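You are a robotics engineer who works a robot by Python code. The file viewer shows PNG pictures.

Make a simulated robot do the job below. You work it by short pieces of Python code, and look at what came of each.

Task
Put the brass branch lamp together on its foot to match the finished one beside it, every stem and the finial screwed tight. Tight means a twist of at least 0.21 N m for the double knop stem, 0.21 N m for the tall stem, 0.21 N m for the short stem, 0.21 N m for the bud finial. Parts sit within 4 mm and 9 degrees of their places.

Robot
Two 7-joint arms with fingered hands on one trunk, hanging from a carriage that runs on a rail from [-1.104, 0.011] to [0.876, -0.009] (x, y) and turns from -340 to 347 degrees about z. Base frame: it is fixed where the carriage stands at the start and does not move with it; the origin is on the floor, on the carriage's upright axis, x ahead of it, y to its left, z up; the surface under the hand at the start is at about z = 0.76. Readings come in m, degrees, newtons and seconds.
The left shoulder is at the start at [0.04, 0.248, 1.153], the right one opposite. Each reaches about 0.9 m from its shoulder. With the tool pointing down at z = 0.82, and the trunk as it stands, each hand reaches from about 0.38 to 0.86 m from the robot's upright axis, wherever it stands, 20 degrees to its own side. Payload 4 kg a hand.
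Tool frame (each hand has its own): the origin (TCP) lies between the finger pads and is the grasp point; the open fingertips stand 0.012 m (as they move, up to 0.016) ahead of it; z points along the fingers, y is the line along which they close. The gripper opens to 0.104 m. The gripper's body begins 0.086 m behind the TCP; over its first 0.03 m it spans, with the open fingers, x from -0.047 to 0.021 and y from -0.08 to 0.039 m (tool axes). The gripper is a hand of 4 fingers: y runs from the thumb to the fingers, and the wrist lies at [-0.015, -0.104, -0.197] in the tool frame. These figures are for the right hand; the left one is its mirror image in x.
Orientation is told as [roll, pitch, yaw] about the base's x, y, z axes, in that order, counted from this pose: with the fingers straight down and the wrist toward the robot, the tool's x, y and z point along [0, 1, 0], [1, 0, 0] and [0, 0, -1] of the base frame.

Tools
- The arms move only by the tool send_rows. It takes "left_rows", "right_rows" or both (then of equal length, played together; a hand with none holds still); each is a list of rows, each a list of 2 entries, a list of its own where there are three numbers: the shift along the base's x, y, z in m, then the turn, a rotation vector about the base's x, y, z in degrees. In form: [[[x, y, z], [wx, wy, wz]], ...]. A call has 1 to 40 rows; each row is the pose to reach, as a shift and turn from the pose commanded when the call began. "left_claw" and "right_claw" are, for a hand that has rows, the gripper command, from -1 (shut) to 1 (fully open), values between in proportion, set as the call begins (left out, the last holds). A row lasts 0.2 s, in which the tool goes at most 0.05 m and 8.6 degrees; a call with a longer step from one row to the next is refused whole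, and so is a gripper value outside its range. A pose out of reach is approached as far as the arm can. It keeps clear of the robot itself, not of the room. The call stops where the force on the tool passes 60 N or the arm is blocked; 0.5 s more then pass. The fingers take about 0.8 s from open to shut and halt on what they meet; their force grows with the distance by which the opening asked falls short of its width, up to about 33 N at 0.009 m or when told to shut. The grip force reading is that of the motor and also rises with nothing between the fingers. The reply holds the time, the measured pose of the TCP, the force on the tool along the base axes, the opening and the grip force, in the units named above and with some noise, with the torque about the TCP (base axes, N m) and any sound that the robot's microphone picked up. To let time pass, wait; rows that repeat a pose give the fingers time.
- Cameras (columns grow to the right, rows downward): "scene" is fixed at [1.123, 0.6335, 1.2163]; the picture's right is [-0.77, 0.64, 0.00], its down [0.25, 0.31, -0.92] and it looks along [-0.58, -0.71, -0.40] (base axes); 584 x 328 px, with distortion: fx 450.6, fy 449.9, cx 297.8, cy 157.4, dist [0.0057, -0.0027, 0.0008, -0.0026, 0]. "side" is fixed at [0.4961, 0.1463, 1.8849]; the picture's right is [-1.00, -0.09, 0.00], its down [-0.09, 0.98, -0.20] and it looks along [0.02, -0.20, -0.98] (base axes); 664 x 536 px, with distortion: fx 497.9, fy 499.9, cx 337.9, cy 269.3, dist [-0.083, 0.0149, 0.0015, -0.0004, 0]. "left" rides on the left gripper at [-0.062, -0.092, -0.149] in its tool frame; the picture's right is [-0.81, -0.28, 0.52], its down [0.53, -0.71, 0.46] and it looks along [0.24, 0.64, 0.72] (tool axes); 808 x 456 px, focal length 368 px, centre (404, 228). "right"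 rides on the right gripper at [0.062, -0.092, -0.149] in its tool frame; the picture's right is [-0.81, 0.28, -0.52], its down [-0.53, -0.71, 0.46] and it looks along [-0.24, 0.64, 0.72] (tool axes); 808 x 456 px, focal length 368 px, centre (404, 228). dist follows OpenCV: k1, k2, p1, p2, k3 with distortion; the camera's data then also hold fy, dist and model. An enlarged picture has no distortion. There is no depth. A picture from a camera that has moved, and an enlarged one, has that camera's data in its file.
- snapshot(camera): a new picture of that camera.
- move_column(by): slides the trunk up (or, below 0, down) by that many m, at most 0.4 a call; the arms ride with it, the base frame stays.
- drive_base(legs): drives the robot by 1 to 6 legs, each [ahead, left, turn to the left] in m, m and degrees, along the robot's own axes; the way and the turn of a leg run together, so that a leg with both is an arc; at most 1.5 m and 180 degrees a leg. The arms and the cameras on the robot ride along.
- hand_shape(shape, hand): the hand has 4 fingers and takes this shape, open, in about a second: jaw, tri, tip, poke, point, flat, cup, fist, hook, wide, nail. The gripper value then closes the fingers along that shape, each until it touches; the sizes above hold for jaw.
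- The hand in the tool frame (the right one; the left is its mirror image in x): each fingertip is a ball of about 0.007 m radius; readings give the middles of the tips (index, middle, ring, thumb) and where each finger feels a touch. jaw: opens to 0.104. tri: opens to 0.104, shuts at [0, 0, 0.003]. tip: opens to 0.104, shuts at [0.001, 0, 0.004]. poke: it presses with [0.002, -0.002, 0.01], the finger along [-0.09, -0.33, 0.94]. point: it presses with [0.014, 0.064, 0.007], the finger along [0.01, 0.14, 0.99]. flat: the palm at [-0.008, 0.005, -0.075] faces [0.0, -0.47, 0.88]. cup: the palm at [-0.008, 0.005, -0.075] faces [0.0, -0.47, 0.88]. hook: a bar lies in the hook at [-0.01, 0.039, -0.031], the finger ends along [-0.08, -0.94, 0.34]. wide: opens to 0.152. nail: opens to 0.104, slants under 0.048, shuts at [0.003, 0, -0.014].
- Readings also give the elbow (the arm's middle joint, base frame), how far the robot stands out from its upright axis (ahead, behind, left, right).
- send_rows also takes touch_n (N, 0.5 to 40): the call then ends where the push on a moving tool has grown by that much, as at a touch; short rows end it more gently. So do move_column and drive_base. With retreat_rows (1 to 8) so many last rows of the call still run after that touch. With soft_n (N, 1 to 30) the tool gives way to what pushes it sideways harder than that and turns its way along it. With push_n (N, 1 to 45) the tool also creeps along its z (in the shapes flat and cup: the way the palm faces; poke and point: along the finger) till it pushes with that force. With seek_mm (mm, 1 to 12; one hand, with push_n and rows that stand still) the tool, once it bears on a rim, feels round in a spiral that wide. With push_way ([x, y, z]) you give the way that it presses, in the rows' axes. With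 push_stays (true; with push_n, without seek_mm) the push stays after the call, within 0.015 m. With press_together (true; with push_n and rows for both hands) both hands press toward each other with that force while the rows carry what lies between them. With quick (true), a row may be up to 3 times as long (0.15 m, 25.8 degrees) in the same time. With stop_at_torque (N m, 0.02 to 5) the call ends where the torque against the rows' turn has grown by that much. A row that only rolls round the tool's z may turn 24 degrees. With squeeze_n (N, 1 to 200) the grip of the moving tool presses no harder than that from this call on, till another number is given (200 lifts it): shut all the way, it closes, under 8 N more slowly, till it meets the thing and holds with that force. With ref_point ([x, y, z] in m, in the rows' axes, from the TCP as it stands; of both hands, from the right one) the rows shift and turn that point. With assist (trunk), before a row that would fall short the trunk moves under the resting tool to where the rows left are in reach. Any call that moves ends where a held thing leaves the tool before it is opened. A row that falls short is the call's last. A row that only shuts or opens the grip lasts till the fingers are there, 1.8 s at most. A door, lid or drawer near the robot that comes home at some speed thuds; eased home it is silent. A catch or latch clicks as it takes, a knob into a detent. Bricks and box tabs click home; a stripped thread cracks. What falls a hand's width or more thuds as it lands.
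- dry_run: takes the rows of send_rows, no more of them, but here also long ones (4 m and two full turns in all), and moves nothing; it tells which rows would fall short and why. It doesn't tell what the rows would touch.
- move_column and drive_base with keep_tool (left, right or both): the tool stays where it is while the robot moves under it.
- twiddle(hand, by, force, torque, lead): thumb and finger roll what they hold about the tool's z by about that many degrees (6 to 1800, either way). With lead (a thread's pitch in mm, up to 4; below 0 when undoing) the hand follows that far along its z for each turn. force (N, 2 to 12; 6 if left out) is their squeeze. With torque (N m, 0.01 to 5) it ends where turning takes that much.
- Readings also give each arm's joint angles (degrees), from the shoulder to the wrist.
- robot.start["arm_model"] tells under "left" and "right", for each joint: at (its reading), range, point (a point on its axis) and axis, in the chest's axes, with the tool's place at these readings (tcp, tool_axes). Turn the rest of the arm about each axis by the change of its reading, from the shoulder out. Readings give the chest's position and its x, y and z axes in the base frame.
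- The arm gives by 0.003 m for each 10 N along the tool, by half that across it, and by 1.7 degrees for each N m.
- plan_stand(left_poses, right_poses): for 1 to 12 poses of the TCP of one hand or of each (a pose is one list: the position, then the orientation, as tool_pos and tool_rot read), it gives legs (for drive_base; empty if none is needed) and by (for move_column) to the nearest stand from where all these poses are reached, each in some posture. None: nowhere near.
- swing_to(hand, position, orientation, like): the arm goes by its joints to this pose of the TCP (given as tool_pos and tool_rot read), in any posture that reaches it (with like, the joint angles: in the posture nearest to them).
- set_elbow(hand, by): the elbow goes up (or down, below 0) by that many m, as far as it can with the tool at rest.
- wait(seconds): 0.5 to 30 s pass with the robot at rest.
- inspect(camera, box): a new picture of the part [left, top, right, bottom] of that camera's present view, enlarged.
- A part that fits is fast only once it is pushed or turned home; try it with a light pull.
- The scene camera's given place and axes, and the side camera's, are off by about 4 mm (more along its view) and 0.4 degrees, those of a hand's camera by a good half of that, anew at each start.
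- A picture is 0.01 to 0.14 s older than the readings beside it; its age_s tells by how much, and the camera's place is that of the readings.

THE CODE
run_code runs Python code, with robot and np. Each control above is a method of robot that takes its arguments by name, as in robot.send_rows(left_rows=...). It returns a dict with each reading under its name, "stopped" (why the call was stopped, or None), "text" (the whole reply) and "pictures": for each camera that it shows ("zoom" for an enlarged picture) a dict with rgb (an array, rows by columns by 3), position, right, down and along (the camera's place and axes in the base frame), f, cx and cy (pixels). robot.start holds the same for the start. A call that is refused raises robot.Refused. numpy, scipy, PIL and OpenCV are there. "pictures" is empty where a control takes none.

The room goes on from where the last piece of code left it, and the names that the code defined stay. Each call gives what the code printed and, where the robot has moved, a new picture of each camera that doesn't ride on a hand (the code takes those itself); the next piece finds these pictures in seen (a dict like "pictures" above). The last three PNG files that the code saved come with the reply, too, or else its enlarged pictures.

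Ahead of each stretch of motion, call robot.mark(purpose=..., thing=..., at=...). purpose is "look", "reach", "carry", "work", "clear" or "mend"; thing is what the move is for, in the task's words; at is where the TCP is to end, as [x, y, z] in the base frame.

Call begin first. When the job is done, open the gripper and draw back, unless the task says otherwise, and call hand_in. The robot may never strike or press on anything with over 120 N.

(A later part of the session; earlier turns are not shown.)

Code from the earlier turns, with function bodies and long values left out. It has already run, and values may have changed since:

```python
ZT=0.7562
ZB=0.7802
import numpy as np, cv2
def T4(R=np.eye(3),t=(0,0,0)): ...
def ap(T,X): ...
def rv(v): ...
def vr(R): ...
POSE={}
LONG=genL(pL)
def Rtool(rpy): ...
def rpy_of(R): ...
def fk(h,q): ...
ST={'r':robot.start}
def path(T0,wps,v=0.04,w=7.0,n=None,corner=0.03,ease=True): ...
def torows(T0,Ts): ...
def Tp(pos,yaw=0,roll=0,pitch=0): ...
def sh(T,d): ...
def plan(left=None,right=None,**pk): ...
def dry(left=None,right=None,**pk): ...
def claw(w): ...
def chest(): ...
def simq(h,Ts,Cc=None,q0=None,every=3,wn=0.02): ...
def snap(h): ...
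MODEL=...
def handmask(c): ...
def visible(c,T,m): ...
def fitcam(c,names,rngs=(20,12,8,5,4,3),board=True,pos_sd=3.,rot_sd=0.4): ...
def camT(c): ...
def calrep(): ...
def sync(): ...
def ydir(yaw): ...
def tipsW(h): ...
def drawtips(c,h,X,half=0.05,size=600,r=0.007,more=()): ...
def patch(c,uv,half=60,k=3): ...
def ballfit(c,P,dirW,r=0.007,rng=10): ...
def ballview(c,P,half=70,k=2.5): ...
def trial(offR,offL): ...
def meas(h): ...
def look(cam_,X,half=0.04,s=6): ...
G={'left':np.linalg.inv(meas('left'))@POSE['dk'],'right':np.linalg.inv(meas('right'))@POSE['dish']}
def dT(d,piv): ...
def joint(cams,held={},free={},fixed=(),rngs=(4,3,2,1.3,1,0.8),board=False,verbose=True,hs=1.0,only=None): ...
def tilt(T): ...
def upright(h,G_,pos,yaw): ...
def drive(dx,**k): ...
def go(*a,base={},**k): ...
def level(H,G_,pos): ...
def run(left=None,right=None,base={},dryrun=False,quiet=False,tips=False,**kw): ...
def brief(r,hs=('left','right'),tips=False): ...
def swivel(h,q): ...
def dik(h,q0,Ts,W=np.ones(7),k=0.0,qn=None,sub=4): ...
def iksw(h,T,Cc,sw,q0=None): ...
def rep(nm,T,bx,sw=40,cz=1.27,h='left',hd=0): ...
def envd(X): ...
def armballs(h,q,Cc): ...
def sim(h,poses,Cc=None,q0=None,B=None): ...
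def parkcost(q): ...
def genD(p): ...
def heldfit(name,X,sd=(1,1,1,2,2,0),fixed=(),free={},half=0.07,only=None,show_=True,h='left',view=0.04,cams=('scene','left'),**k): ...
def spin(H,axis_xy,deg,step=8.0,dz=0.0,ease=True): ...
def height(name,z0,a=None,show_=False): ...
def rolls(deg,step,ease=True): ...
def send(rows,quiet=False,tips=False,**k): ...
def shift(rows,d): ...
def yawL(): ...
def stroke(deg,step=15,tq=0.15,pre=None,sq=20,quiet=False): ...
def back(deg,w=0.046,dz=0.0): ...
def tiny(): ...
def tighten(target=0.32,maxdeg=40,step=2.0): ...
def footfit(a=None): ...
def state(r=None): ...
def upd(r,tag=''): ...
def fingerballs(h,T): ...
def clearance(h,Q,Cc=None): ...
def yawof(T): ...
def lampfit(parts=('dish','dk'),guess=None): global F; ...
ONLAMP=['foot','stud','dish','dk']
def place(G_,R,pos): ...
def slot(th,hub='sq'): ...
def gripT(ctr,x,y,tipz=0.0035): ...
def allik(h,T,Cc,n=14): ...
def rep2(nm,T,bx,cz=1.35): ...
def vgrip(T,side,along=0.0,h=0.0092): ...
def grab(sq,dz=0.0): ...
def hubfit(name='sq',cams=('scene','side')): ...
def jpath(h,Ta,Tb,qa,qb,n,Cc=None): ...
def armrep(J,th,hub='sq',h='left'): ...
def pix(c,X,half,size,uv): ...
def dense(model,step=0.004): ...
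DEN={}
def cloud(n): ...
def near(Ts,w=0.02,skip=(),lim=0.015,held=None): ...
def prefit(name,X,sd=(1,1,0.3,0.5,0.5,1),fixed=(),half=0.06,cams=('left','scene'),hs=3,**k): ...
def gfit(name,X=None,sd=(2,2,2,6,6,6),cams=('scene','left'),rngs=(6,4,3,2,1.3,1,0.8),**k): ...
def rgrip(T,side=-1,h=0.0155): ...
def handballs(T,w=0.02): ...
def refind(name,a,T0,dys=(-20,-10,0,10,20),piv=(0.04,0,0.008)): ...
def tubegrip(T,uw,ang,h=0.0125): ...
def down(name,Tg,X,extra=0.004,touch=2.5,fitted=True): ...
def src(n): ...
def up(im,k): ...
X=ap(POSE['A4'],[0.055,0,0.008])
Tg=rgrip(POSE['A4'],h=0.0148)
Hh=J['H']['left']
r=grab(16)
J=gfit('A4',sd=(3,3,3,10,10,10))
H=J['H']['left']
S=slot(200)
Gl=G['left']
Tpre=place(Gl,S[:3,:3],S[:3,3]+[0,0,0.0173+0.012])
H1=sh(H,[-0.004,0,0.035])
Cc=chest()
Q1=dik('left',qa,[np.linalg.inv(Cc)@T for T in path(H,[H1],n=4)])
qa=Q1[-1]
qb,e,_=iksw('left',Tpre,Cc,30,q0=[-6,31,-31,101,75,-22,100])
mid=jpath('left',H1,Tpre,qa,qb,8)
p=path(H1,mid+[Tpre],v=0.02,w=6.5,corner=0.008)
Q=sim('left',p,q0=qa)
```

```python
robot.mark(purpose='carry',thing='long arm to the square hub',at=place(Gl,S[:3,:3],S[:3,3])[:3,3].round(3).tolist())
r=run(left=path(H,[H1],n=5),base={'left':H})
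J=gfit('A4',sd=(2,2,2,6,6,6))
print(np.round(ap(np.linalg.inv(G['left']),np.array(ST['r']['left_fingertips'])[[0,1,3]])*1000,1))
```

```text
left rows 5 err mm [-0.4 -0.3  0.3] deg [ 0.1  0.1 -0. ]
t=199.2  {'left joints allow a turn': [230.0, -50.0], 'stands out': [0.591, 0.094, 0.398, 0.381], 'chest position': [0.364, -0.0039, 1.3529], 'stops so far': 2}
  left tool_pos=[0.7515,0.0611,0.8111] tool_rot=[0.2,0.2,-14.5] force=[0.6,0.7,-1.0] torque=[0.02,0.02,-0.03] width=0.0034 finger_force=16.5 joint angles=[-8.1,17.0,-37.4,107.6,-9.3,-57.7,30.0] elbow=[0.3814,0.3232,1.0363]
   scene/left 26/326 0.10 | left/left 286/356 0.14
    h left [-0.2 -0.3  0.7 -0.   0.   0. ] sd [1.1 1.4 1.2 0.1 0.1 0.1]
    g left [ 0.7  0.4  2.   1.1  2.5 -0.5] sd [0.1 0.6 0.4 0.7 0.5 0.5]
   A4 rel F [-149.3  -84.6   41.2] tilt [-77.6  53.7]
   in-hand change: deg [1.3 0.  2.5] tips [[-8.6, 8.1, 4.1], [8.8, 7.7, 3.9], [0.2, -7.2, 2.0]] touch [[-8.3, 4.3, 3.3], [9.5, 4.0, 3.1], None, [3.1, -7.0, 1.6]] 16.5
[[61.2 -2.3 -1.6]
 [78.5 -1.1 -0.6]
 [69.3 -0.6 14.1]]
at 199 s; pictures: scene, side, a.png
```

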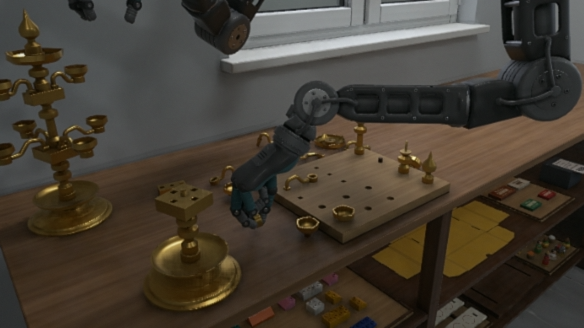

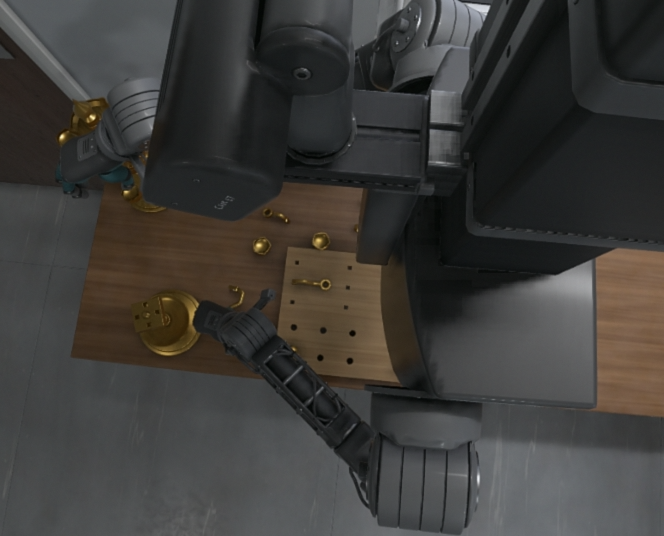

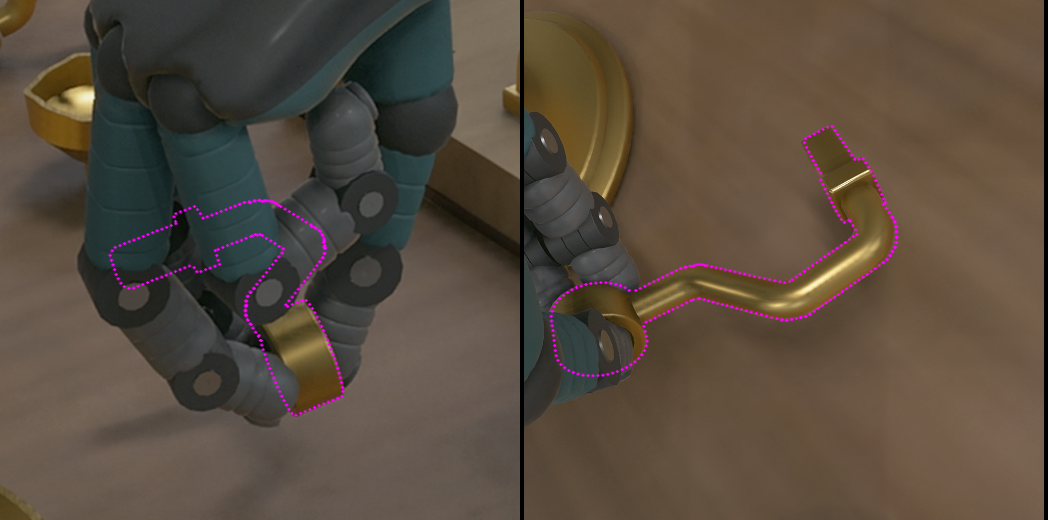

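```python
def carry_plan(H1,Tpre,q0b,zover=0.012,sw=30,v=0.02,w=6.5):
    qa=np.array(ST['r']['left_joint angles']); Cc=chest()
    qb,e,_=iksw('left',Tpre,Cc,sw,q0=q0b); print(np.round(qb),e)
    mid=jpath('left',H1,Tpre,qa,qb,8)
    for t,T in zip(np.linspace(0,1,9)[1:],mid):
        T[2,3]=H1[2,3]+(Tpre[2,3]+zover-H1[2,3])*(1-(1-t)**2); T[:2,3]=H1[:2,3]+(Tpre[:2,3]-H1[:2,3])*t**2
    return path(H1,mid+[Tpre],v=v,w=w,corner=0.008)
H=J['H']['left']; Gl=G['left']; S=slot(200)
Tpre=place(Gl,S[:3,:3],S[:3,3]+[0,0,0.0173+0.014])
p=carry_plan(H,Tpre,[-6,31,-31,101,75,-22,100],w=7.0)
near(p,w=0.004,skip=('A4',),held=('A4',Gl),lim=0.03)
if run(left=p,base={'left':H},dryrun=True):
    r=run(left=p,base={'left':H})
    J=gfit('A4',sd=(2,2,2,6,6,6),free={'sq':(1,1,0.5,0.5,0.5,2)},half=0.08,view=0.07); armrep(J,200)
```

```text
[ -3.  26. -25. 115.  48. -66. 144.] 2.578089474754973e-12
  near {'dk': (np.float64(14.3), 'held', 25), 'sq': (np.float64(14.0), 'held', 25)}
26 rows: every row is in reach
   left rows 26 err mm [ 0.6  1.1 -1.6] deg [ 0.1 -0.2  0.1]
t=204.7  {'left joints allow a turn': [360.0, -70.0], 'stands out': [0.591, 0.094, 0.374, 0.38], 'chest position': [0.3635, -0.0035, 1.352], 'stops so far': 2}
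  left tool_pos=[0.8004,0.0507,0.9467] tool_rot=[9.4,78.2,123.9] force=[0.0,-0.3,-0.3] torque=[0.0,0.05,-0.03] width=0.0031 finger_force=15.8 joint angles=[-7.9,12.2,-14.3,115.4,41.1,-76.6,133.8] elbow=[0.389,0.3036,1.0288]
   scene/left 283/345 0.22 | scene/sq 349/361 0.12 | left/left 278/353 0.17 | left/sq 489/514 0.12
    h left [ 1.9 -0.4  1.8 -0.1 -0.1 -0. ] sd [0.3 0.6 0.4 0.1 0.1 0.1]
    g left [-1.2 -3.  -0.2  0.4 -1.8  2.4] sd [0.1 0.4 0.3 0.4 0.3 0.3]
    p sq [-0.1 -0.  -0.1  0.1 -0.2  0. ] sd [0.3 0.6 0.3 0.2 0.2 0.2]
   A4 rel F [-17.6  -3.4 180.4] tilt [1.3 1.1]
   in-hand change: deg [ 0.4 -2.  -2.2] tips [[-10.0, 8.5, 3.9], [9.4, 8.3, 3.4], [-0.2, -8.8, 2.8]] touch [[-10.2, 3.1, 2.8], [8.9, 2.9, 1.6], None, [0.2, -6.9, 1.4]] 15.8
   peg tip in slot frame [-3.  -3.5 13.7] rot [ 0.6 -1.6  2.5]
at 205 s; pictures: scene, side, a.png
```

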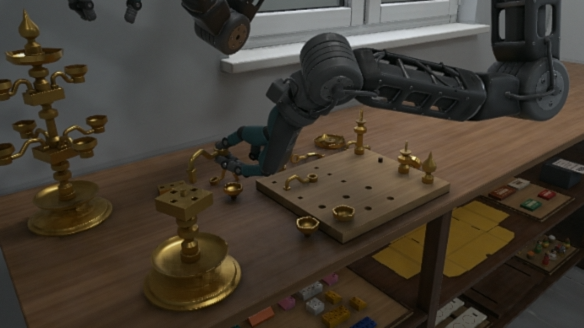

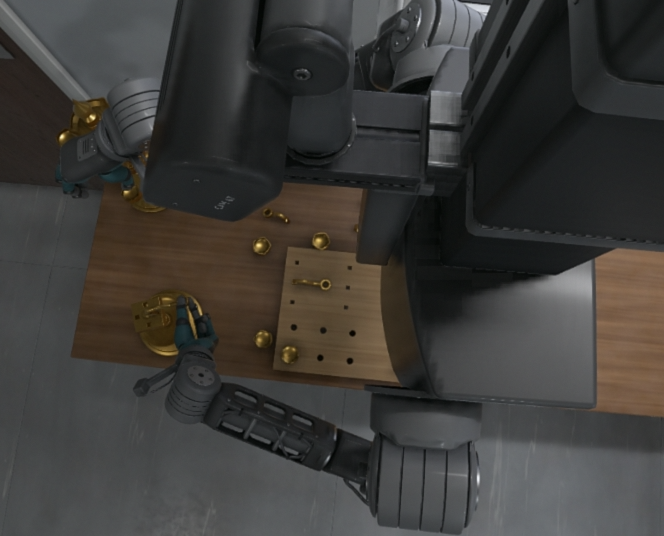

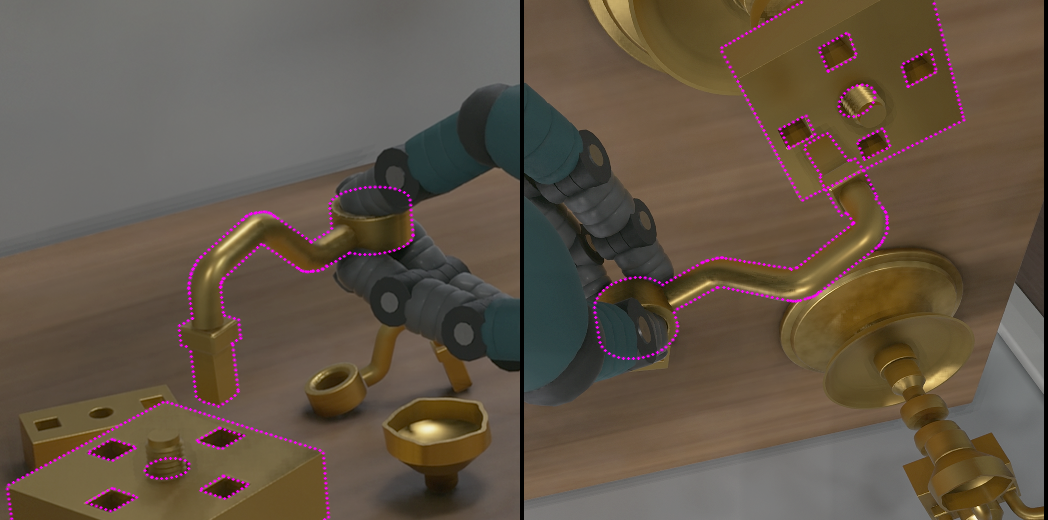

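```python
def tomouth(name,th,hub='sq',gap=0.003,n=4):
    global J
    POSE[hub]=J['P'].get(hub,POSE[hub]); S=slot(th,hub); H=J['H']['left']
    T=place(G['left'],S[:3,:3],S[:3,3]+[0,0,0.0173+gap])
    r=run(left=path(H,[T],n=n),base={'left':H},touch_n=3,quiet=True)
    J=gfit(name,X=S[:3,3]+0.02*S[:3,0]+[0,0,0.015],sd=(1,1,1,2,2,2),free={hub:(1,1,0.5,0.5,0.5,2)},half=0.075,view=0.05,rngs=(4,3,2,1.3,1,0.8),verbose=False); armrep(J,th,hub); print(r['stopped'],r['left_force'])
tomouth('A4',200)
```

```text
A4 rel F [-20.1  -7.4 168.2] tilt [0.6 0.4]
   in-hand change: deg [ 0.  -0.3 -0.7] tips [[-9.7, 8.3, 4.1], [9.4, 8.3, 3.4], [-0.2, -8.8, 2.8]] touch [[-9.0, 4.3, 3.2], [9.6, 3.5, 1.6], None, [0.9, -7.5, 1.9]] 16.2
   peg tip in slot frame [ 0.5 -0.8  1.5] rot [ 0.1 -0.7  0.6]
None [0.5, -0.7, -0.6]
at 206 s; pictures: scene, side, a.png
```

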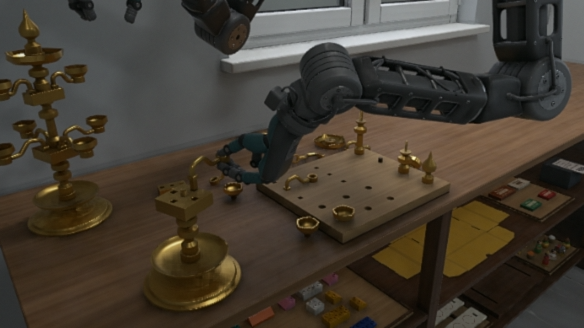

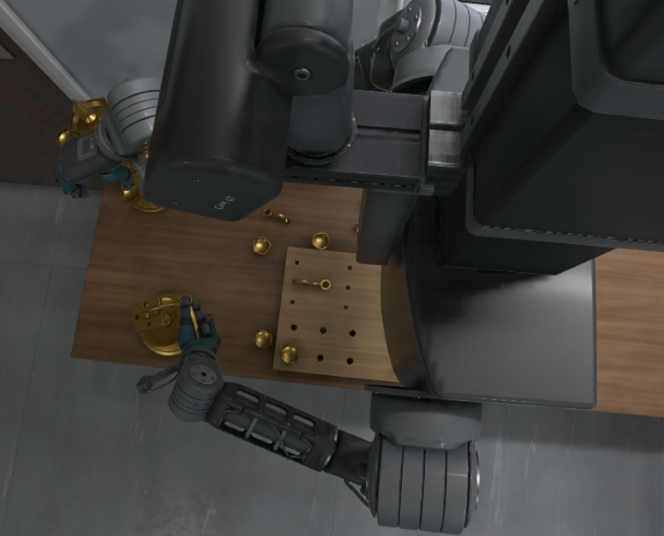

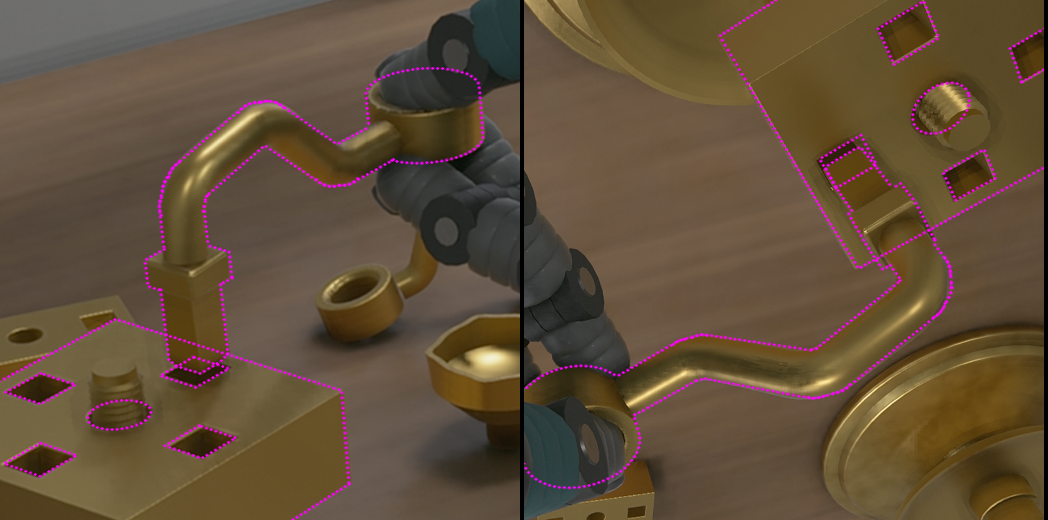

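```python
def pegin(name,th,hub='sq',z0=None,z1=0.010,n=4,touch=1.8):
    global J
    POSE[hub]=J['P'].get(hub,POSE[hub]); S=slot(th,hub); H=J['H']['left']
    z0=(J['W']['left'][2,3]-S[2,3]) if z0 is None else z0
    T0=place(G['left'],S[:3,:3],S[:3,3]+[0,0,z0]); T1=place(G['left'],S[:3,:3],S[:3,3]+[0,0,z1])
    r=run(left=[T0]+path(T0,[T1],n=n,ease=False),base={'left':H},touch_n=touch,quiet=True)
    J=gfit(name,X=S[:3,3]+0.02*S[:3,0]+[0,0,0.012],sd=(1,1,1,2,2,2),free={hub:(1,1,0.5,0.5,0.5,2)},half=0.075,view=0.05,rngs=(4,3,2,1.3,1,0.8),verbose=False); armrep(J,th,hub); print(r['stopped'],r['left_force'],r['left_torque'])
pegin('A4',200,z1=0.011,n=4)
```

```text
A4 rel F [-19.9  -8.7 161.9] tilt [-0.4 -0.4]
   in-hand change: deg [0.1 0.1 0.5] tips [[-8.0, 8.5, 3.2], [9.4, 7.8, 4.0], [0.3, -7.8, 3.6]] touch [[-8.1, 4.2, 2.8], [9.6, 2.9, 3.2], None, [0.9, -6.8, 1.6]] 16.1
   peg tip in slot frame [ 0.5  0.3 -4.7] rot [-0.2  0.5 -0.2]
None [0.2, 0.1, 0.1] [0.0, 0.02, -0.03]
at 207 s; pictures: scene, side, a.png
```

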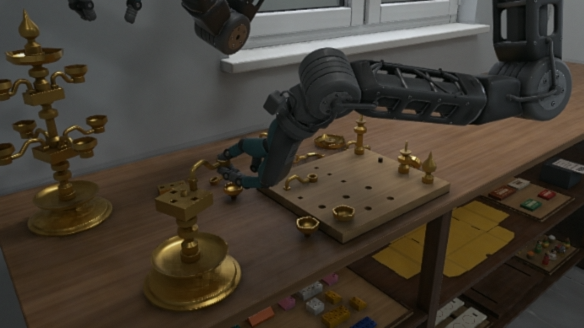

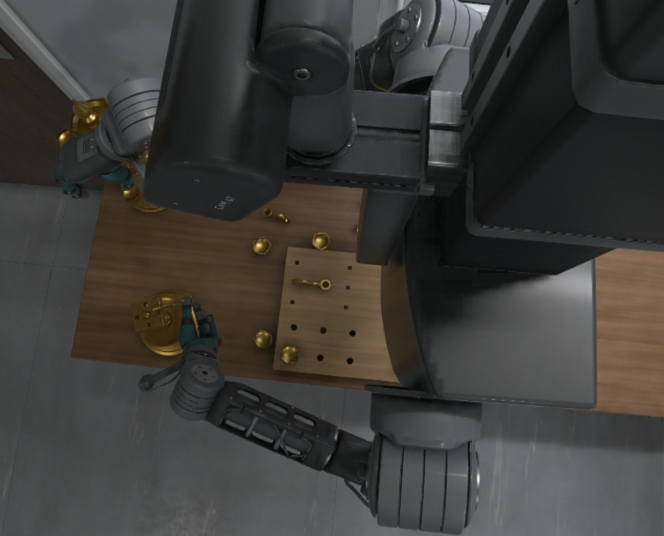

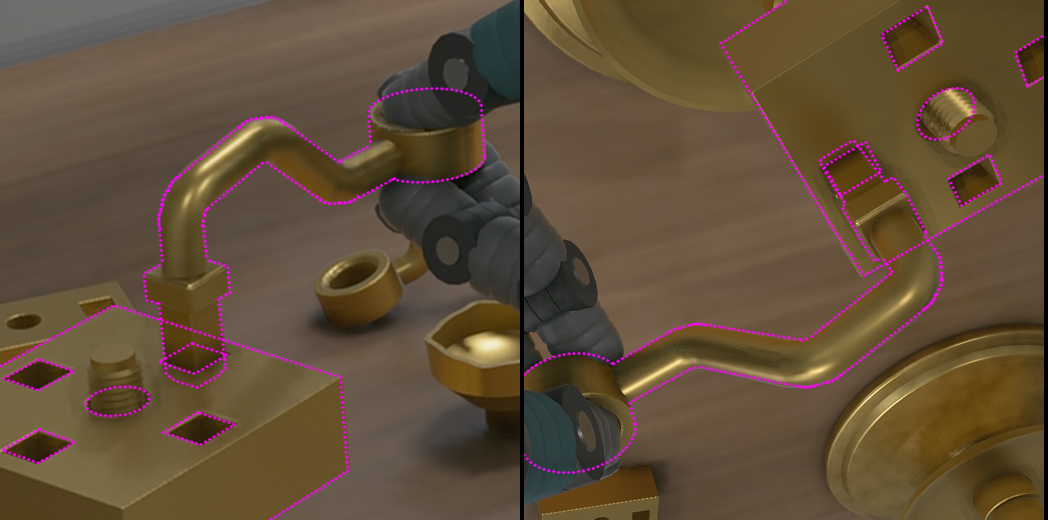

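```python
pegin('A4',200,z0=0.010,z1=-0.001,n=4)
```

```text
A4 rel F [-19.8  -8.6 150.1] tilt [-1.3 -0.6]
   in-hand change: deg [-0.   0.3  1.4] tips [[-8.0, 8.5, 3.2], [9.4, 7.8, 4.0], [0.3, -7.8, 3.6]] touch [[-7.8, 2.9, 1.6], [9.3, 3.4, 3.1], None, [0.9, -6.9, 1.0]] 15.8
   peg tip in slot frame [ -0.    0.3 -16.6] rot [-0.2  1.5 -0.6]
None [-0.2, -0.3, -0.2] [0.0, 0.03, -0.01]
at 209 s; pictures: scene, side, a.png
```

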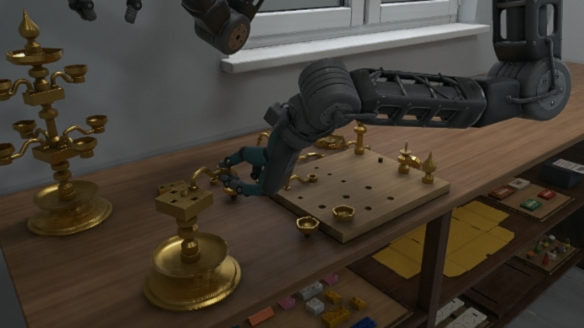

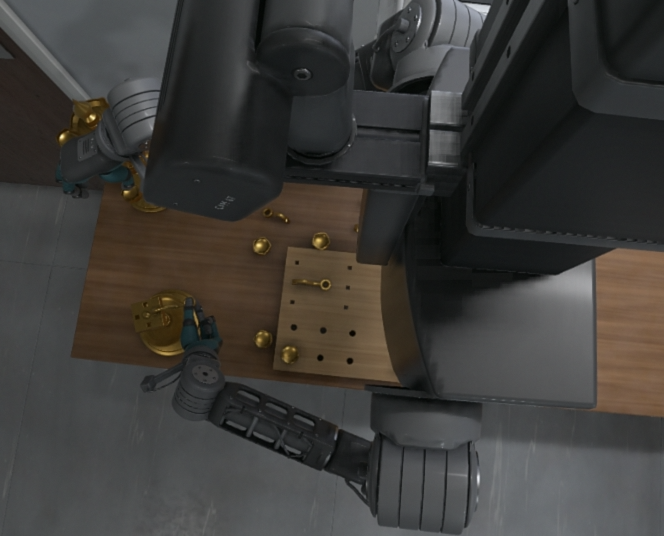

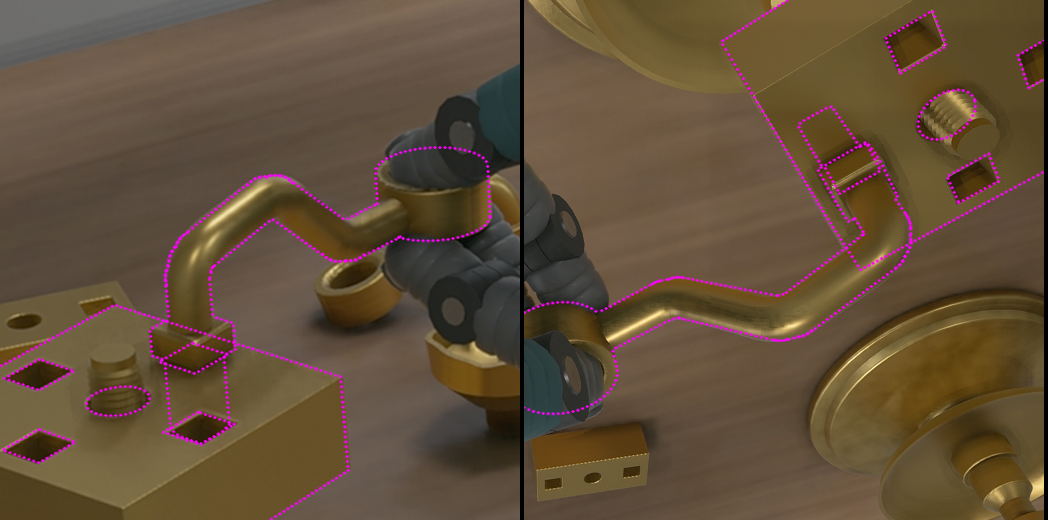

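```python
POSE['A4']=J['W']['left'].copy(); ONLAMP=list(ONLAMP)+['A4']; DEN.pop('A4',None)
def ringv(T,phi,ur=0.070,hz=None):
    """upright (along the ring's axis) hand with the thumb at phi from U"""
    c=ap(T,[ur,0,0.0073]); y=-(T[:3,:3]@[np.cos(np.radians(phi)),np.sin(np.radians(phi)),0]); z=-T[:3,2]
    R=np.c_[np.cross(y,z),y,z]; return T4(R,c-z*(0.0035+(0.0015 if hz is None else hz))+y*0.0014)
for phi in (-105,-115,-125):
    Tg=ringv(POSE['A1'],phi); print(phi,np.round(rpy_of(Tg[:3,:3]),1),np.round(Tg[:3,3],4)); rep2('A1',Tg,0.364)
    Gx=np.linalg.inv(Tg)@POSE['A1']
    for th in (290,110):
        S=slot(th); T=place(Gx,S[:3,:3],S[:3,3]); print('  slot',th,np.round(rpy_of(T[:3,:3]),1)); rep2('   ',T,0.364)
print(len(MODEL['A1']),len(LONG),len(MODEL['A2']))
```

```text
-105 [   1.8    0.2 -105.6] [ 0.5421 -0.0357  0.7908]
A1 bx 0.364 tcp [ 0.542 -0.036  0.791] z [ 0.03 -0.   -1.  ]
      [  17.   32.  -81.  109. -138.   49.  142.] sw 40 elb [0.49 0.39 1.07] wr [0.58 0.06 0.99] {'table': (0.049, 'knuckle', 0)}
      [ 17.  32. -80. 109.  42. -49. -38.] sw 40 elb [0.49 0.39 1.07] wr [0.58 0.06 0.99] {'table': (0.049, 'knuckle', 0)}
      [  59.   22. -127.  109. -149.   25. -169.] sw 86 elb [0.66 0.35 1.18] wr [0.58 0.06 0.99] {'table': (0.049, 'knuckle', 0)}
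  slot 290 [0.  0.  5.1]
    bx 0.364 tcp [ 0.919 -0.008  0.918] z [-0. -0. -1.]
      [ 36.  11. -59.  87.   3. -79.  63.] sw 40 elb [0.61 0.28 1.1 ] wr [ 0.81 -0.    1.12] {'other': (0.048, 'cam/finger', 0)}
      [ 57.  17. -87.  87.  22. -75.  83.] sw 71 elb [0.67 0.32 1.18] wr [ 0.81 -0.    1.12] {'other': (0.048, 'cam/finger', 0)}
      [  18.   -7.  -33.   87.  161.   76. -140.] sw 5 elb [0.53 0.19 1.05] wr [ 0.81 -0.    1.12] {'other': (0.048, 'cam/finger', 0)}
  slot 110 [   0.     0.  -174.9]
    bx 0.364 tcp [0.854 0.162 0.918] z [ 0.  0. -1.]
      [  52.   20.  -62.   62. -102.  112.   44.] sw 60 elb [0.66 0.34 1.17] wr [0.96 0.16 1.12] {}
-115 [   1.7    0.5 -115.6] [ 0.5419 -0.0356  0.7908]
A1 bx 0.364 tcp [ 0.542 -0.036  0.791] z [ 0.03 -0.   -1.  ]
      [  18.   30.  -79.  107. -130.   54.  129.] sw 40 elb [0.5  0.38 1.07] wr [0.59 0.05 0.99] {'table': (0.049, 'knuckle', 0)}
      [ 18.  30. -79. 107.  50. -54. -51.] sw 40 elb [0.5  0.38 1.07] wr [0.59 0.05 0.99] {'table': (0.049, 'knuckle', 0)}
      [  70.   13. -137.  107. -143.   16. -169.] sw 103 elb [0.7  0.3  1.22] wr [0.59 0.05 0.99] {'table': (0.049, 'knuckle', 0)}
  slot 290 [-0.   0.  -4.9]
    bx 0.364 tcp [ 0.919 -0.008  0.918] z [-0. -0. -1.]
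      [ 35.  13. -57.  88.   7. -74.  53.] sw 40 elb [0.6  0.29 1.09] wr [0.82 0.02 1.12] {}
      [  75.   18. -108.   88.   34.  -61.   89.] sw 95 elb [0.71 0.32 1.26] wr [0.82 0.02 1.12] {}
      [  13.  -13.  -24.   88.  161.   70. -160.] sw -7 elb [0.5  0.16 1.05] wr [0.82 0.02 1.12] {}
  slot 110 [  0.    0.  175.1]
    bx 0.364 tcp [0.854 0.162 0.918] z [ 0.  0. -1.]
      [  56.   20.  -70.   62. -100.  112.   36.] sw 66 elb [0.67 0.33 1.18] wr [0.96 0.14 1.12] {}
-125 [   1.6    0.8 -125.6] [ 0.5417 -0.0355  0.7908]
A1 bx 0.364 tcp [ 0.542 -0.036  0.791] z [ 0.03 -0.   -1.  ]
      [  19.   27.  -78.  105. -125.   60.  118.] sw 40 elb [0.51 0.37 1.07] wr [0.61 0.04 0.99] {'table': (0.049, 'knuckle', 0)}
      [ 19.  27. -78. 105.  55. -60. -62.] sw 40 elb [0.51 0.37 1.07] wr [0.61 0.04 0.99] {'table': (0.049, 'knuckle', 0)}
  slot 290 [  0.    0.  -14.9]
    bx 0.364 tcp [ 0.919 -0.008  0.918] z [-0. -0. -1.]
      [ 34.  14. -55.  89.  12. -69.  41.] sw 40 elb [0.6  0.3  1.09] wr [0.82 0.03 1.12] {}
      [  85.   16. -121.   89.   39.  -48.   90.] sw 110 elb [0.72 0.31 1.31] wr [0.82 0.03 1.12] {}
  slot 110 [  0.    0.  165.1]
    bx 0.364 tcp [0.854 0.162 0.918] z [ 0.  0. -1.]
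      [  59.   20.  -76.   63. -100.  112.   29.] sw 72 elb [0.68 0.33 1.19] wr [0.95 0.12 1.12] {}
10 11 11
at 209 s; pictures: none, as the robot has not moved
```

```python
MODEL['A1']=LONG; DEN.pop('A1',None)
H=J['H']['left']; Tg=ringv(POSE['A1'],-115); Tpre=sh(Tg,[0,0,0.035])
H1=sh(H,-0.035*H[:3,2]+[0,0,0.003]); Cc=chest(); qa=np.array(ST['r']['left_joint angles'])
qb,e,_=iksw('left',Tpre,Cc,35,q0=[18,30,-79,107,50,-54,-51]); print(np.round(qb))
mid=jpath('left',H1,sh(Tpre,[0,0,0.01]),qa,qb,8)
for t,T in zip(np.linspace(0,1,9)[1:],mid): T[2,3]+=0.05*np.sin(np.pi*t)*t**0.5; T[:3,3]+=np.sin(np.pi*t)*(1-t)*np.array([-0.03,0.05,0])
p=[H,H]+path(H,[H1]+mid+[Tpre],v=0.03,w=8.2,corner=0.012)
print(len(p)); near(p[2:],w=0.036,lim=0.03); Q=sim('left',p)
run(left=p,base={'left':H},dryrun=True)
```

```text
[ 13.  30. -72. 113.  48. -61. -51.]
36
  near {'A1': (np.float64(26.1), 'thumb', 33), 'A4': (np.float64(11.0), 'middle', 0)}
  sim left [ 13.  30. -72. 113.  48. -61. -51.] e 0.000 sw 35 min j2 13 elb [0.48 0.38 1.07] {}
36 rows: every row is in reach
at 209 s; pictures: scene, side
```

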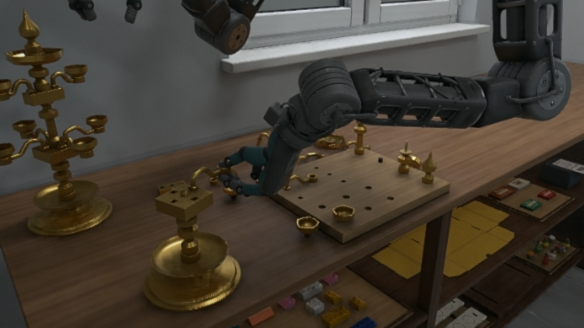

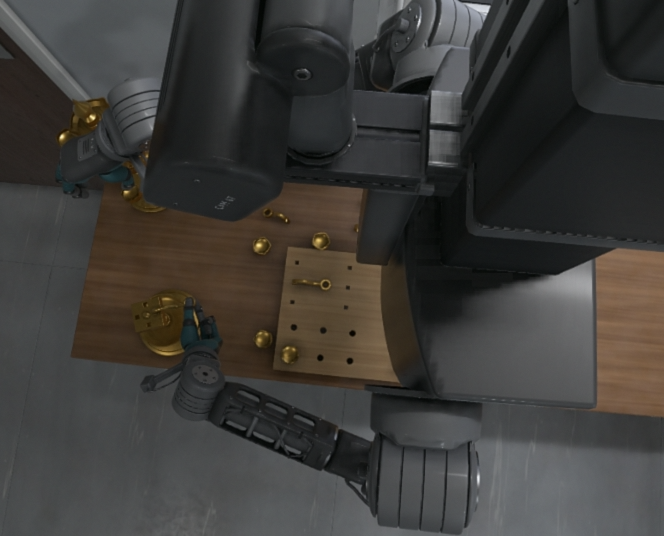

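```python
robot.mark(purpose='clear',thing='long arm in the square hub',at=H1[:3,3].round(3).tolist())
r=run(left=[H,H]+path(H,[H1],n=3,ease=False),base={'left':H},left_claw=claw(0.036),quiet=True)
robot.mark(purpose='reach',thing='second long arm (its ring)',at=Tg[:3,3].round(3).tolist())
p=path(H1,mid+[Tpre],v=0.03,w=8.3,corner=0.012)
r=run(left=p,base={'left':H1})
J=prefit('A1',ap(POSE['A1'],[0.04,0,0.008]),fixed=(),half=0.06)
print(np.round(POSE['A1'],4)); print(np.round(J['H']['left'][:3,3]-ringv(POSE['A1'],-115)[:3,3],4))
```

```text
left rows 33 err mm [-2.8 -0.5 -1.8] deg [-0.1  0.   0.3]
t=218.0  {'left joints allow a turn': [190.0, -120.0], 'stands out': [0.591, 0.094, 0.458, 0.38], 'chest position': [0.3636, -0.0035, 1.3522], 'stops so far': 2}
  left tool_pos=[0.5381,-0.0366,0.8278] tool_rot=[1.7,0.4,-115.3] force=[0.1,-0.1,-0.5] torque=[0.01,-0.02,-0.03] width=0.037 finger_force=0.0 joint angles=[13.8,30.4,-73.3,113.4,47.6,-60.8,-50.0] elbow=[0.4786,0.3865,1.0681]
   left/A1 197/348 0.12 | scene/A1 312/365 0.20
    h left [ 1.5  0.5  0.2 -0.   0.   0. ] sd [0.4 0.5 0.6 0.1 0.1 0.1]
    p A1 [ 0.1  0.1 -0.1  0.  -0.   0.3] sd [0.3 0.4 0.3 0.4 0.2 0.2]
[[-0.9995 -0.0049 -0.0312  0.6129]
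 [ 0.0048 -1.      0.0039 -0.0351]
 [-0.0312  0.0037  0.9995  0.7806]
 [ 0.      0.      0.      1.    ]]
[-0.0013  0.0004  0.0335]
at 218 s; pictures: scene, side, a.png
```

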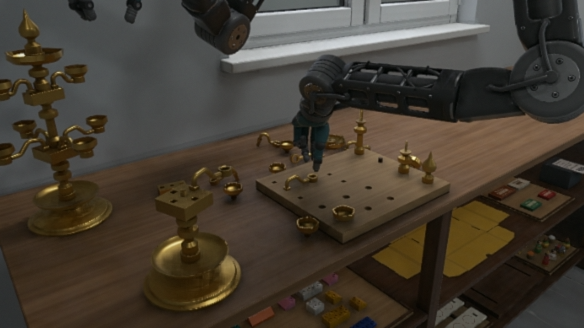

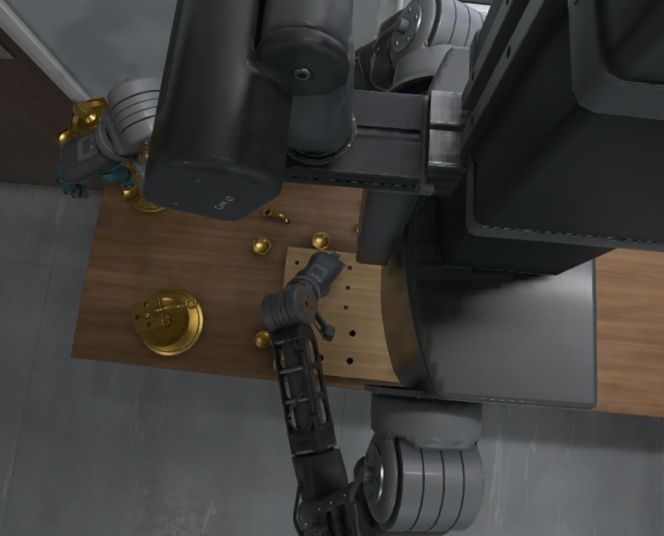

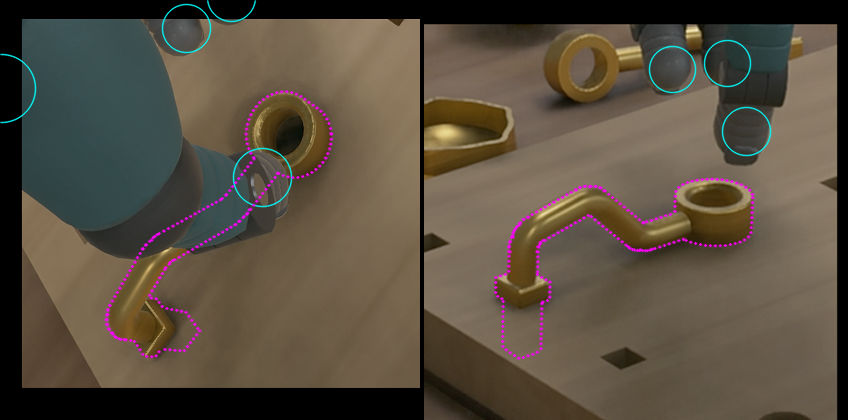

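```python
def TgA1():
    T=ringv(POSE['A1'],-115); z=T[:3,2]; return sh(T,z*((ZB+0.0122-T[2,3])/z[2]))
Hh=down('A1',TgA1,ap(POSE['A1'],[0.045,0,0.008]),extra=0.001,touch=2.5)
print(ST['r']['left_force'])
```

```text
down: False [[-0.0129, 0.0262, 0.012], None, None, None] err [0.9 0.3 0.2] tips in part [[88.6, 19.8, 11.0], [73.4, 26.8, 10.1], [58.8, -22.9, 11.6]]
[-0.4, -1.1, 3.4]
at 220 s; pictures: scene, side, a.png
```

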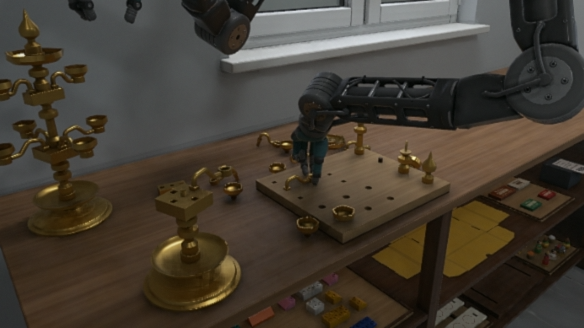

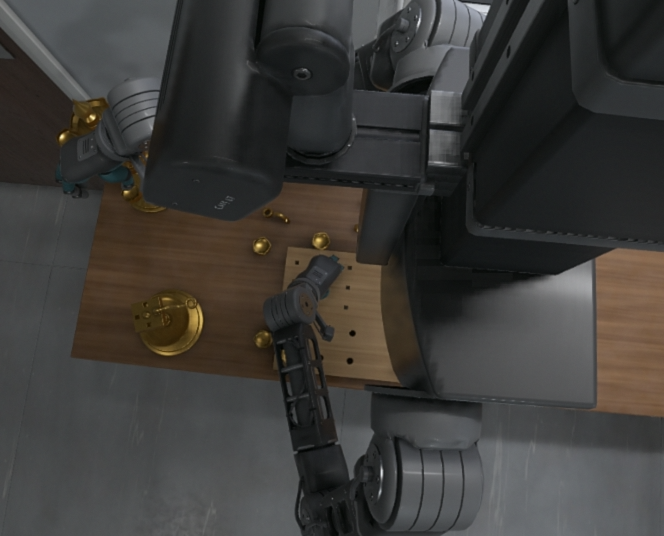

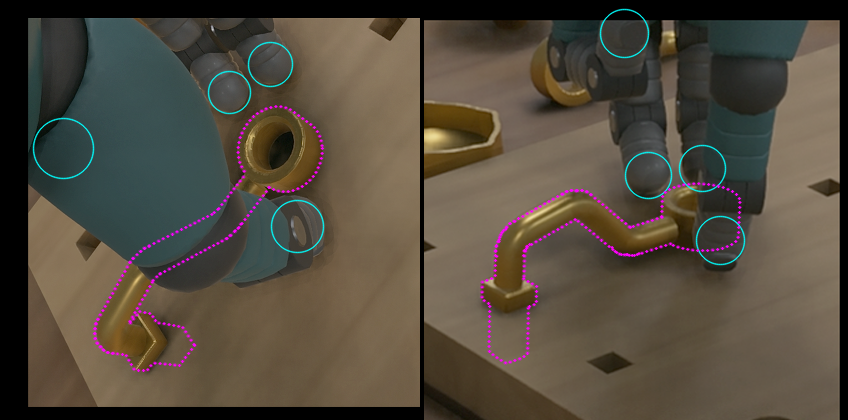

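```python
print(np.round((ap(Hh,np.array(ST['r']['left_fingertips'])[[0,1,3]])[:,2]-ZB)*1000,1))
Tn=ringv(POSE['A1'],-115); Tn[:3,:3]=Rtool([0,0,-115.3])@rv([1.0,0,0]); Tn[2,3]=Hh[2,3]+0.0001
print(np.round((ap(Tn,np.array(ST['r']['left_fingertips'])[[0,1,3]])[:,2]-ZB)*1000,1))
```

```text
[8.2 7.9 9.9]
[ 8.5  7.6 10.1]
at 220 s; pictures: none, as the robot has not moved
```

```python
Tn[:3,:3]=Rtool([0,0,-115.3])@rv([-1.0,0,0]); Tn[2,3]=Hh[2,3]-0.0003
print(np.round((ap(Tn,np.array(ST['r']['left_fingertips'])[[0,1,3]])[:,2]-ZB)*1000,1), np.round(Tn[:3,3]-Hh[:3,3],4))
r=run(left=[Tn,Tn,Tn],base={'left':Hh},left_claw=-1,squeeze_n=15,quiet=True)
if r['left_finger_force']<12: r=upd(robot.wait(seconds=0.5))
brief(r,['left'],True)
G['left']=np.linalg.inv(Tn)@POSE['A1']
J=gfit('A1',sd=(2,2,2,4,4,4))
print(np.round(ap(np.linalg.inv(G['left']),np.array(ST['r']['left_fingertips'])[[0,1,3]])*1000,1)); print(np.round(vr(J['W']['left'][:3,:3]@POSE['A1'][:3,:3].T),1),np.round((J['W']['left']-POSE['A1'])[:3,3]*1000,1))
```

```text
[9.  8.1 8.8] [-0.0009 -0.0004 -0.0003]
t=221.4  {'stands out': [0.592, 0.094, 0.45, 0.38], 'chest position': [0.3639, -0.0032, 1.3522], 'stops so far': 2}
  left tool_pos=[0.5413,-0.0362,0.7975] tool_rot=[0.0,-0.5,-115.3] force=[1.6,2.2,6.0] mean force=[0.37,2.12,6.7] torque=[0.17,-0.06,-0.01] width=0.0085 finger_force=14.7 shape=tri fingertips=[[-0.0095,0.0107,0.0034],[0.0091,0.0088,0.0044],[0.0248,-0.0067,-0.0565],[0.0009,-0.0202,0.0037]] touch=[[-0.0058,0.0062,0.0038],[0.0068,0.0038,0.0041],None,[-0.0018,-0.0187,0.0082]] joint angles=[13.7,29.0,-73.7,106.9,51.3,-57.6,-54.4] elbow=[0.4791,0.3786,1.064]
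   scene/left 269/368 0.32 | left/left 189/356 0.18
    h left [ 0.4 -0.2 -1.1 -0.   0.   0. ] sd [1.1 1.4 0.9 0.1 0.1 0.1]
    g left [ 0.9 -0.6 -0.8  0.3 -0.1 -1.5] sd [0.2 0.3 0.5 0.7 0.4 0.3]
   A1 rel F [-274.2 -113.    24.1] tilt [-2.  -0.1]
   in-hand change: deg [-0.3 -0.   1.5] tips [[-9.5, 10.7, 3.4], [9.1, 8.8, 4.4], [0.9, -20.2, 3.7]] touch [[-5.8, 6.2, 3.8], [6.8, 3.8, 4.1], None, [-1.8, -18.7, 8.2]] 14.7
[[ 82.7   9.1  12. ]
 [ 64.9  14.8  10.4]
 [ 60.8 -15.1  10.6]]
[ 0.2 -0.1 -1.5] [-0.1  0.3 -0.2]
at 221 s; pictures: scene, side, a.png
```

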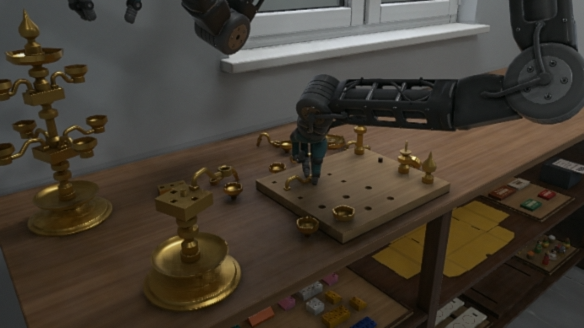

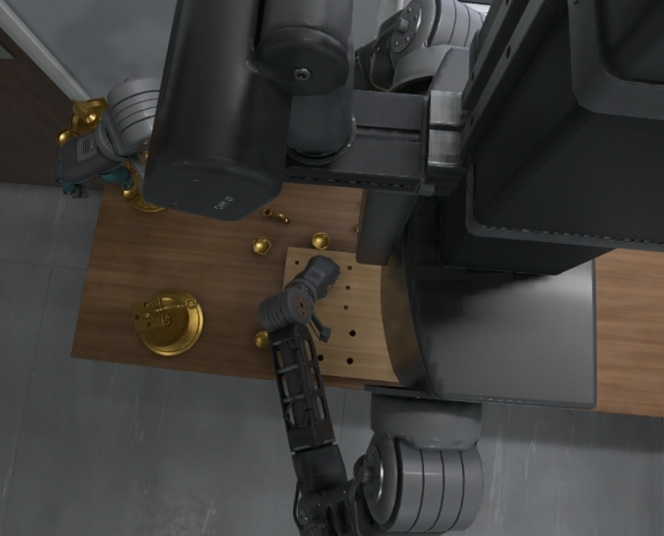

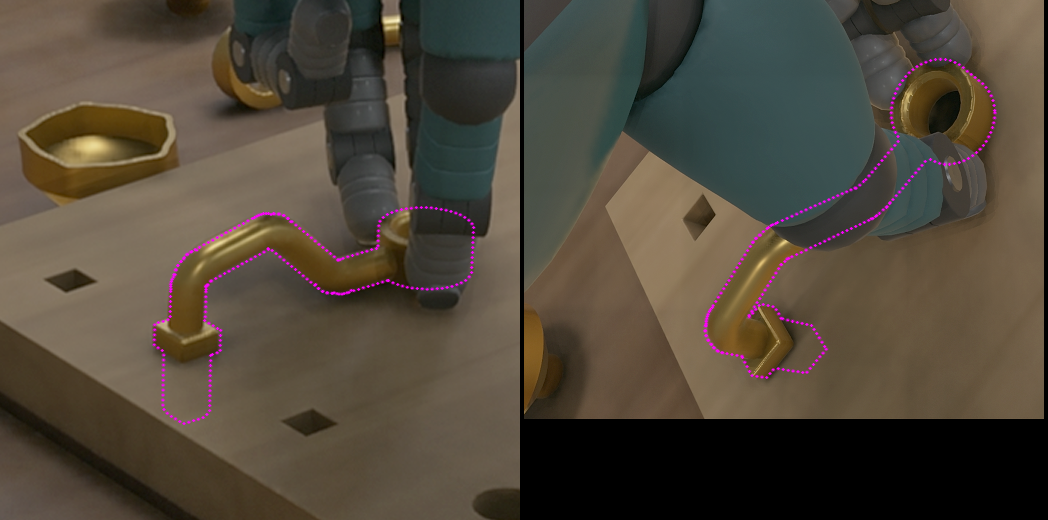

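```python
H=J['H']['left']
robot.mark(purpose='carry',thing='second long arm to the square hub',at=place(G['left'],slot(290)[:3,:3],slot(290)[:3,3])[:3,3].round(3).tolist())
r=run(left=path(H,[sh(H,[0.0005,0.001,0.007])],n=3),base={'left':H},touch_n=6,tips=True)
J=gfit('A1',sd=(2,2,2,4,4,4))
print(np.round(ap(np.linalg.inv(G['left']),np.array(ST['r']['left_fingertips'])[[0,1,3]])*1000,1)); print(np.round(vr(J['W']['left'][:3,:3]@POSE['A1'][:3,:3].T),1),np.round((J['W']['left']-POSE['A1'])[:3,3]*1000,1))
```

```text
left rows 3 err mm [-1.  -1.1 -2. ] deg [-0.4  0.1 -0.1]
t=222.5  {'left joints allow a turn': [190.0, -110.0], 'stands out': [0.592, 0.094, 0.452, 0.38], 'chest position': [0.364, -0.0036, 1.3522], 'stops so far': 2}
  left tool_pos=[0.5412,-0.0365,0.8014] tool_rot=[0.1,-0.9,-115.4] force=[2.2,-0.7,-1.7] torque=[0.0,-0.02,0.01] width=0.0073 finger_force=15.0 shape=tri fingertips=[[-0.0095,0.0107,0.0034],[0.0083,0.0086,0.0047],[0.0245,-0.0051,-0.0648],[0.0008,-0.0192,0.0036]] touch=[[-0.0067,0.0063,0.0041],[0.0057,0.0051,0.0042],None,[0.0006,-0.014,0.0043]] joint angles=[13.9,29.4,-73.5,107.6,51.7,-57.8,-54.4] elbow=[0.4814,0.3801,1.0655]
   scene/left 278/371 0.28 | left/left 188/359 0.18
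    h left [ 0.8  0.1 -1.2 -0.   0.  -0. ] sd [1.1 1.3 0.9 0.1 0.1 0.1]
    g left [-0.1  0.7 -2.4 -1.  -3.3  0.4] sd [0.2 0.3 0.5 0.7 0.4 0.3]
   A1 rel F [-274.6 -113.6   24.1] tilt [ 1.3 -0.8]
   in-hand change: deg [-0.4 -3.4 -0.5] tips [[-9.5, 10.7, 3.4], [8.3, 8.6, 4.7], [0.8, -19.2, 3.6]] touch [[-6.7, 6.3, 4.1], [5.7, 5.1, 4.2], None, [0.6, -14.0, 4.3]] 15.0
[[ 82.7   8.   11.1]
 [ 65.6  13.3  10.3]
 [ 61.1 -15.1  10.6]]
[ 0.9  3.2 -1.2] [-0.4 -0.2 -0.2]
at 222 s; pictures: scene, side, a.png
```

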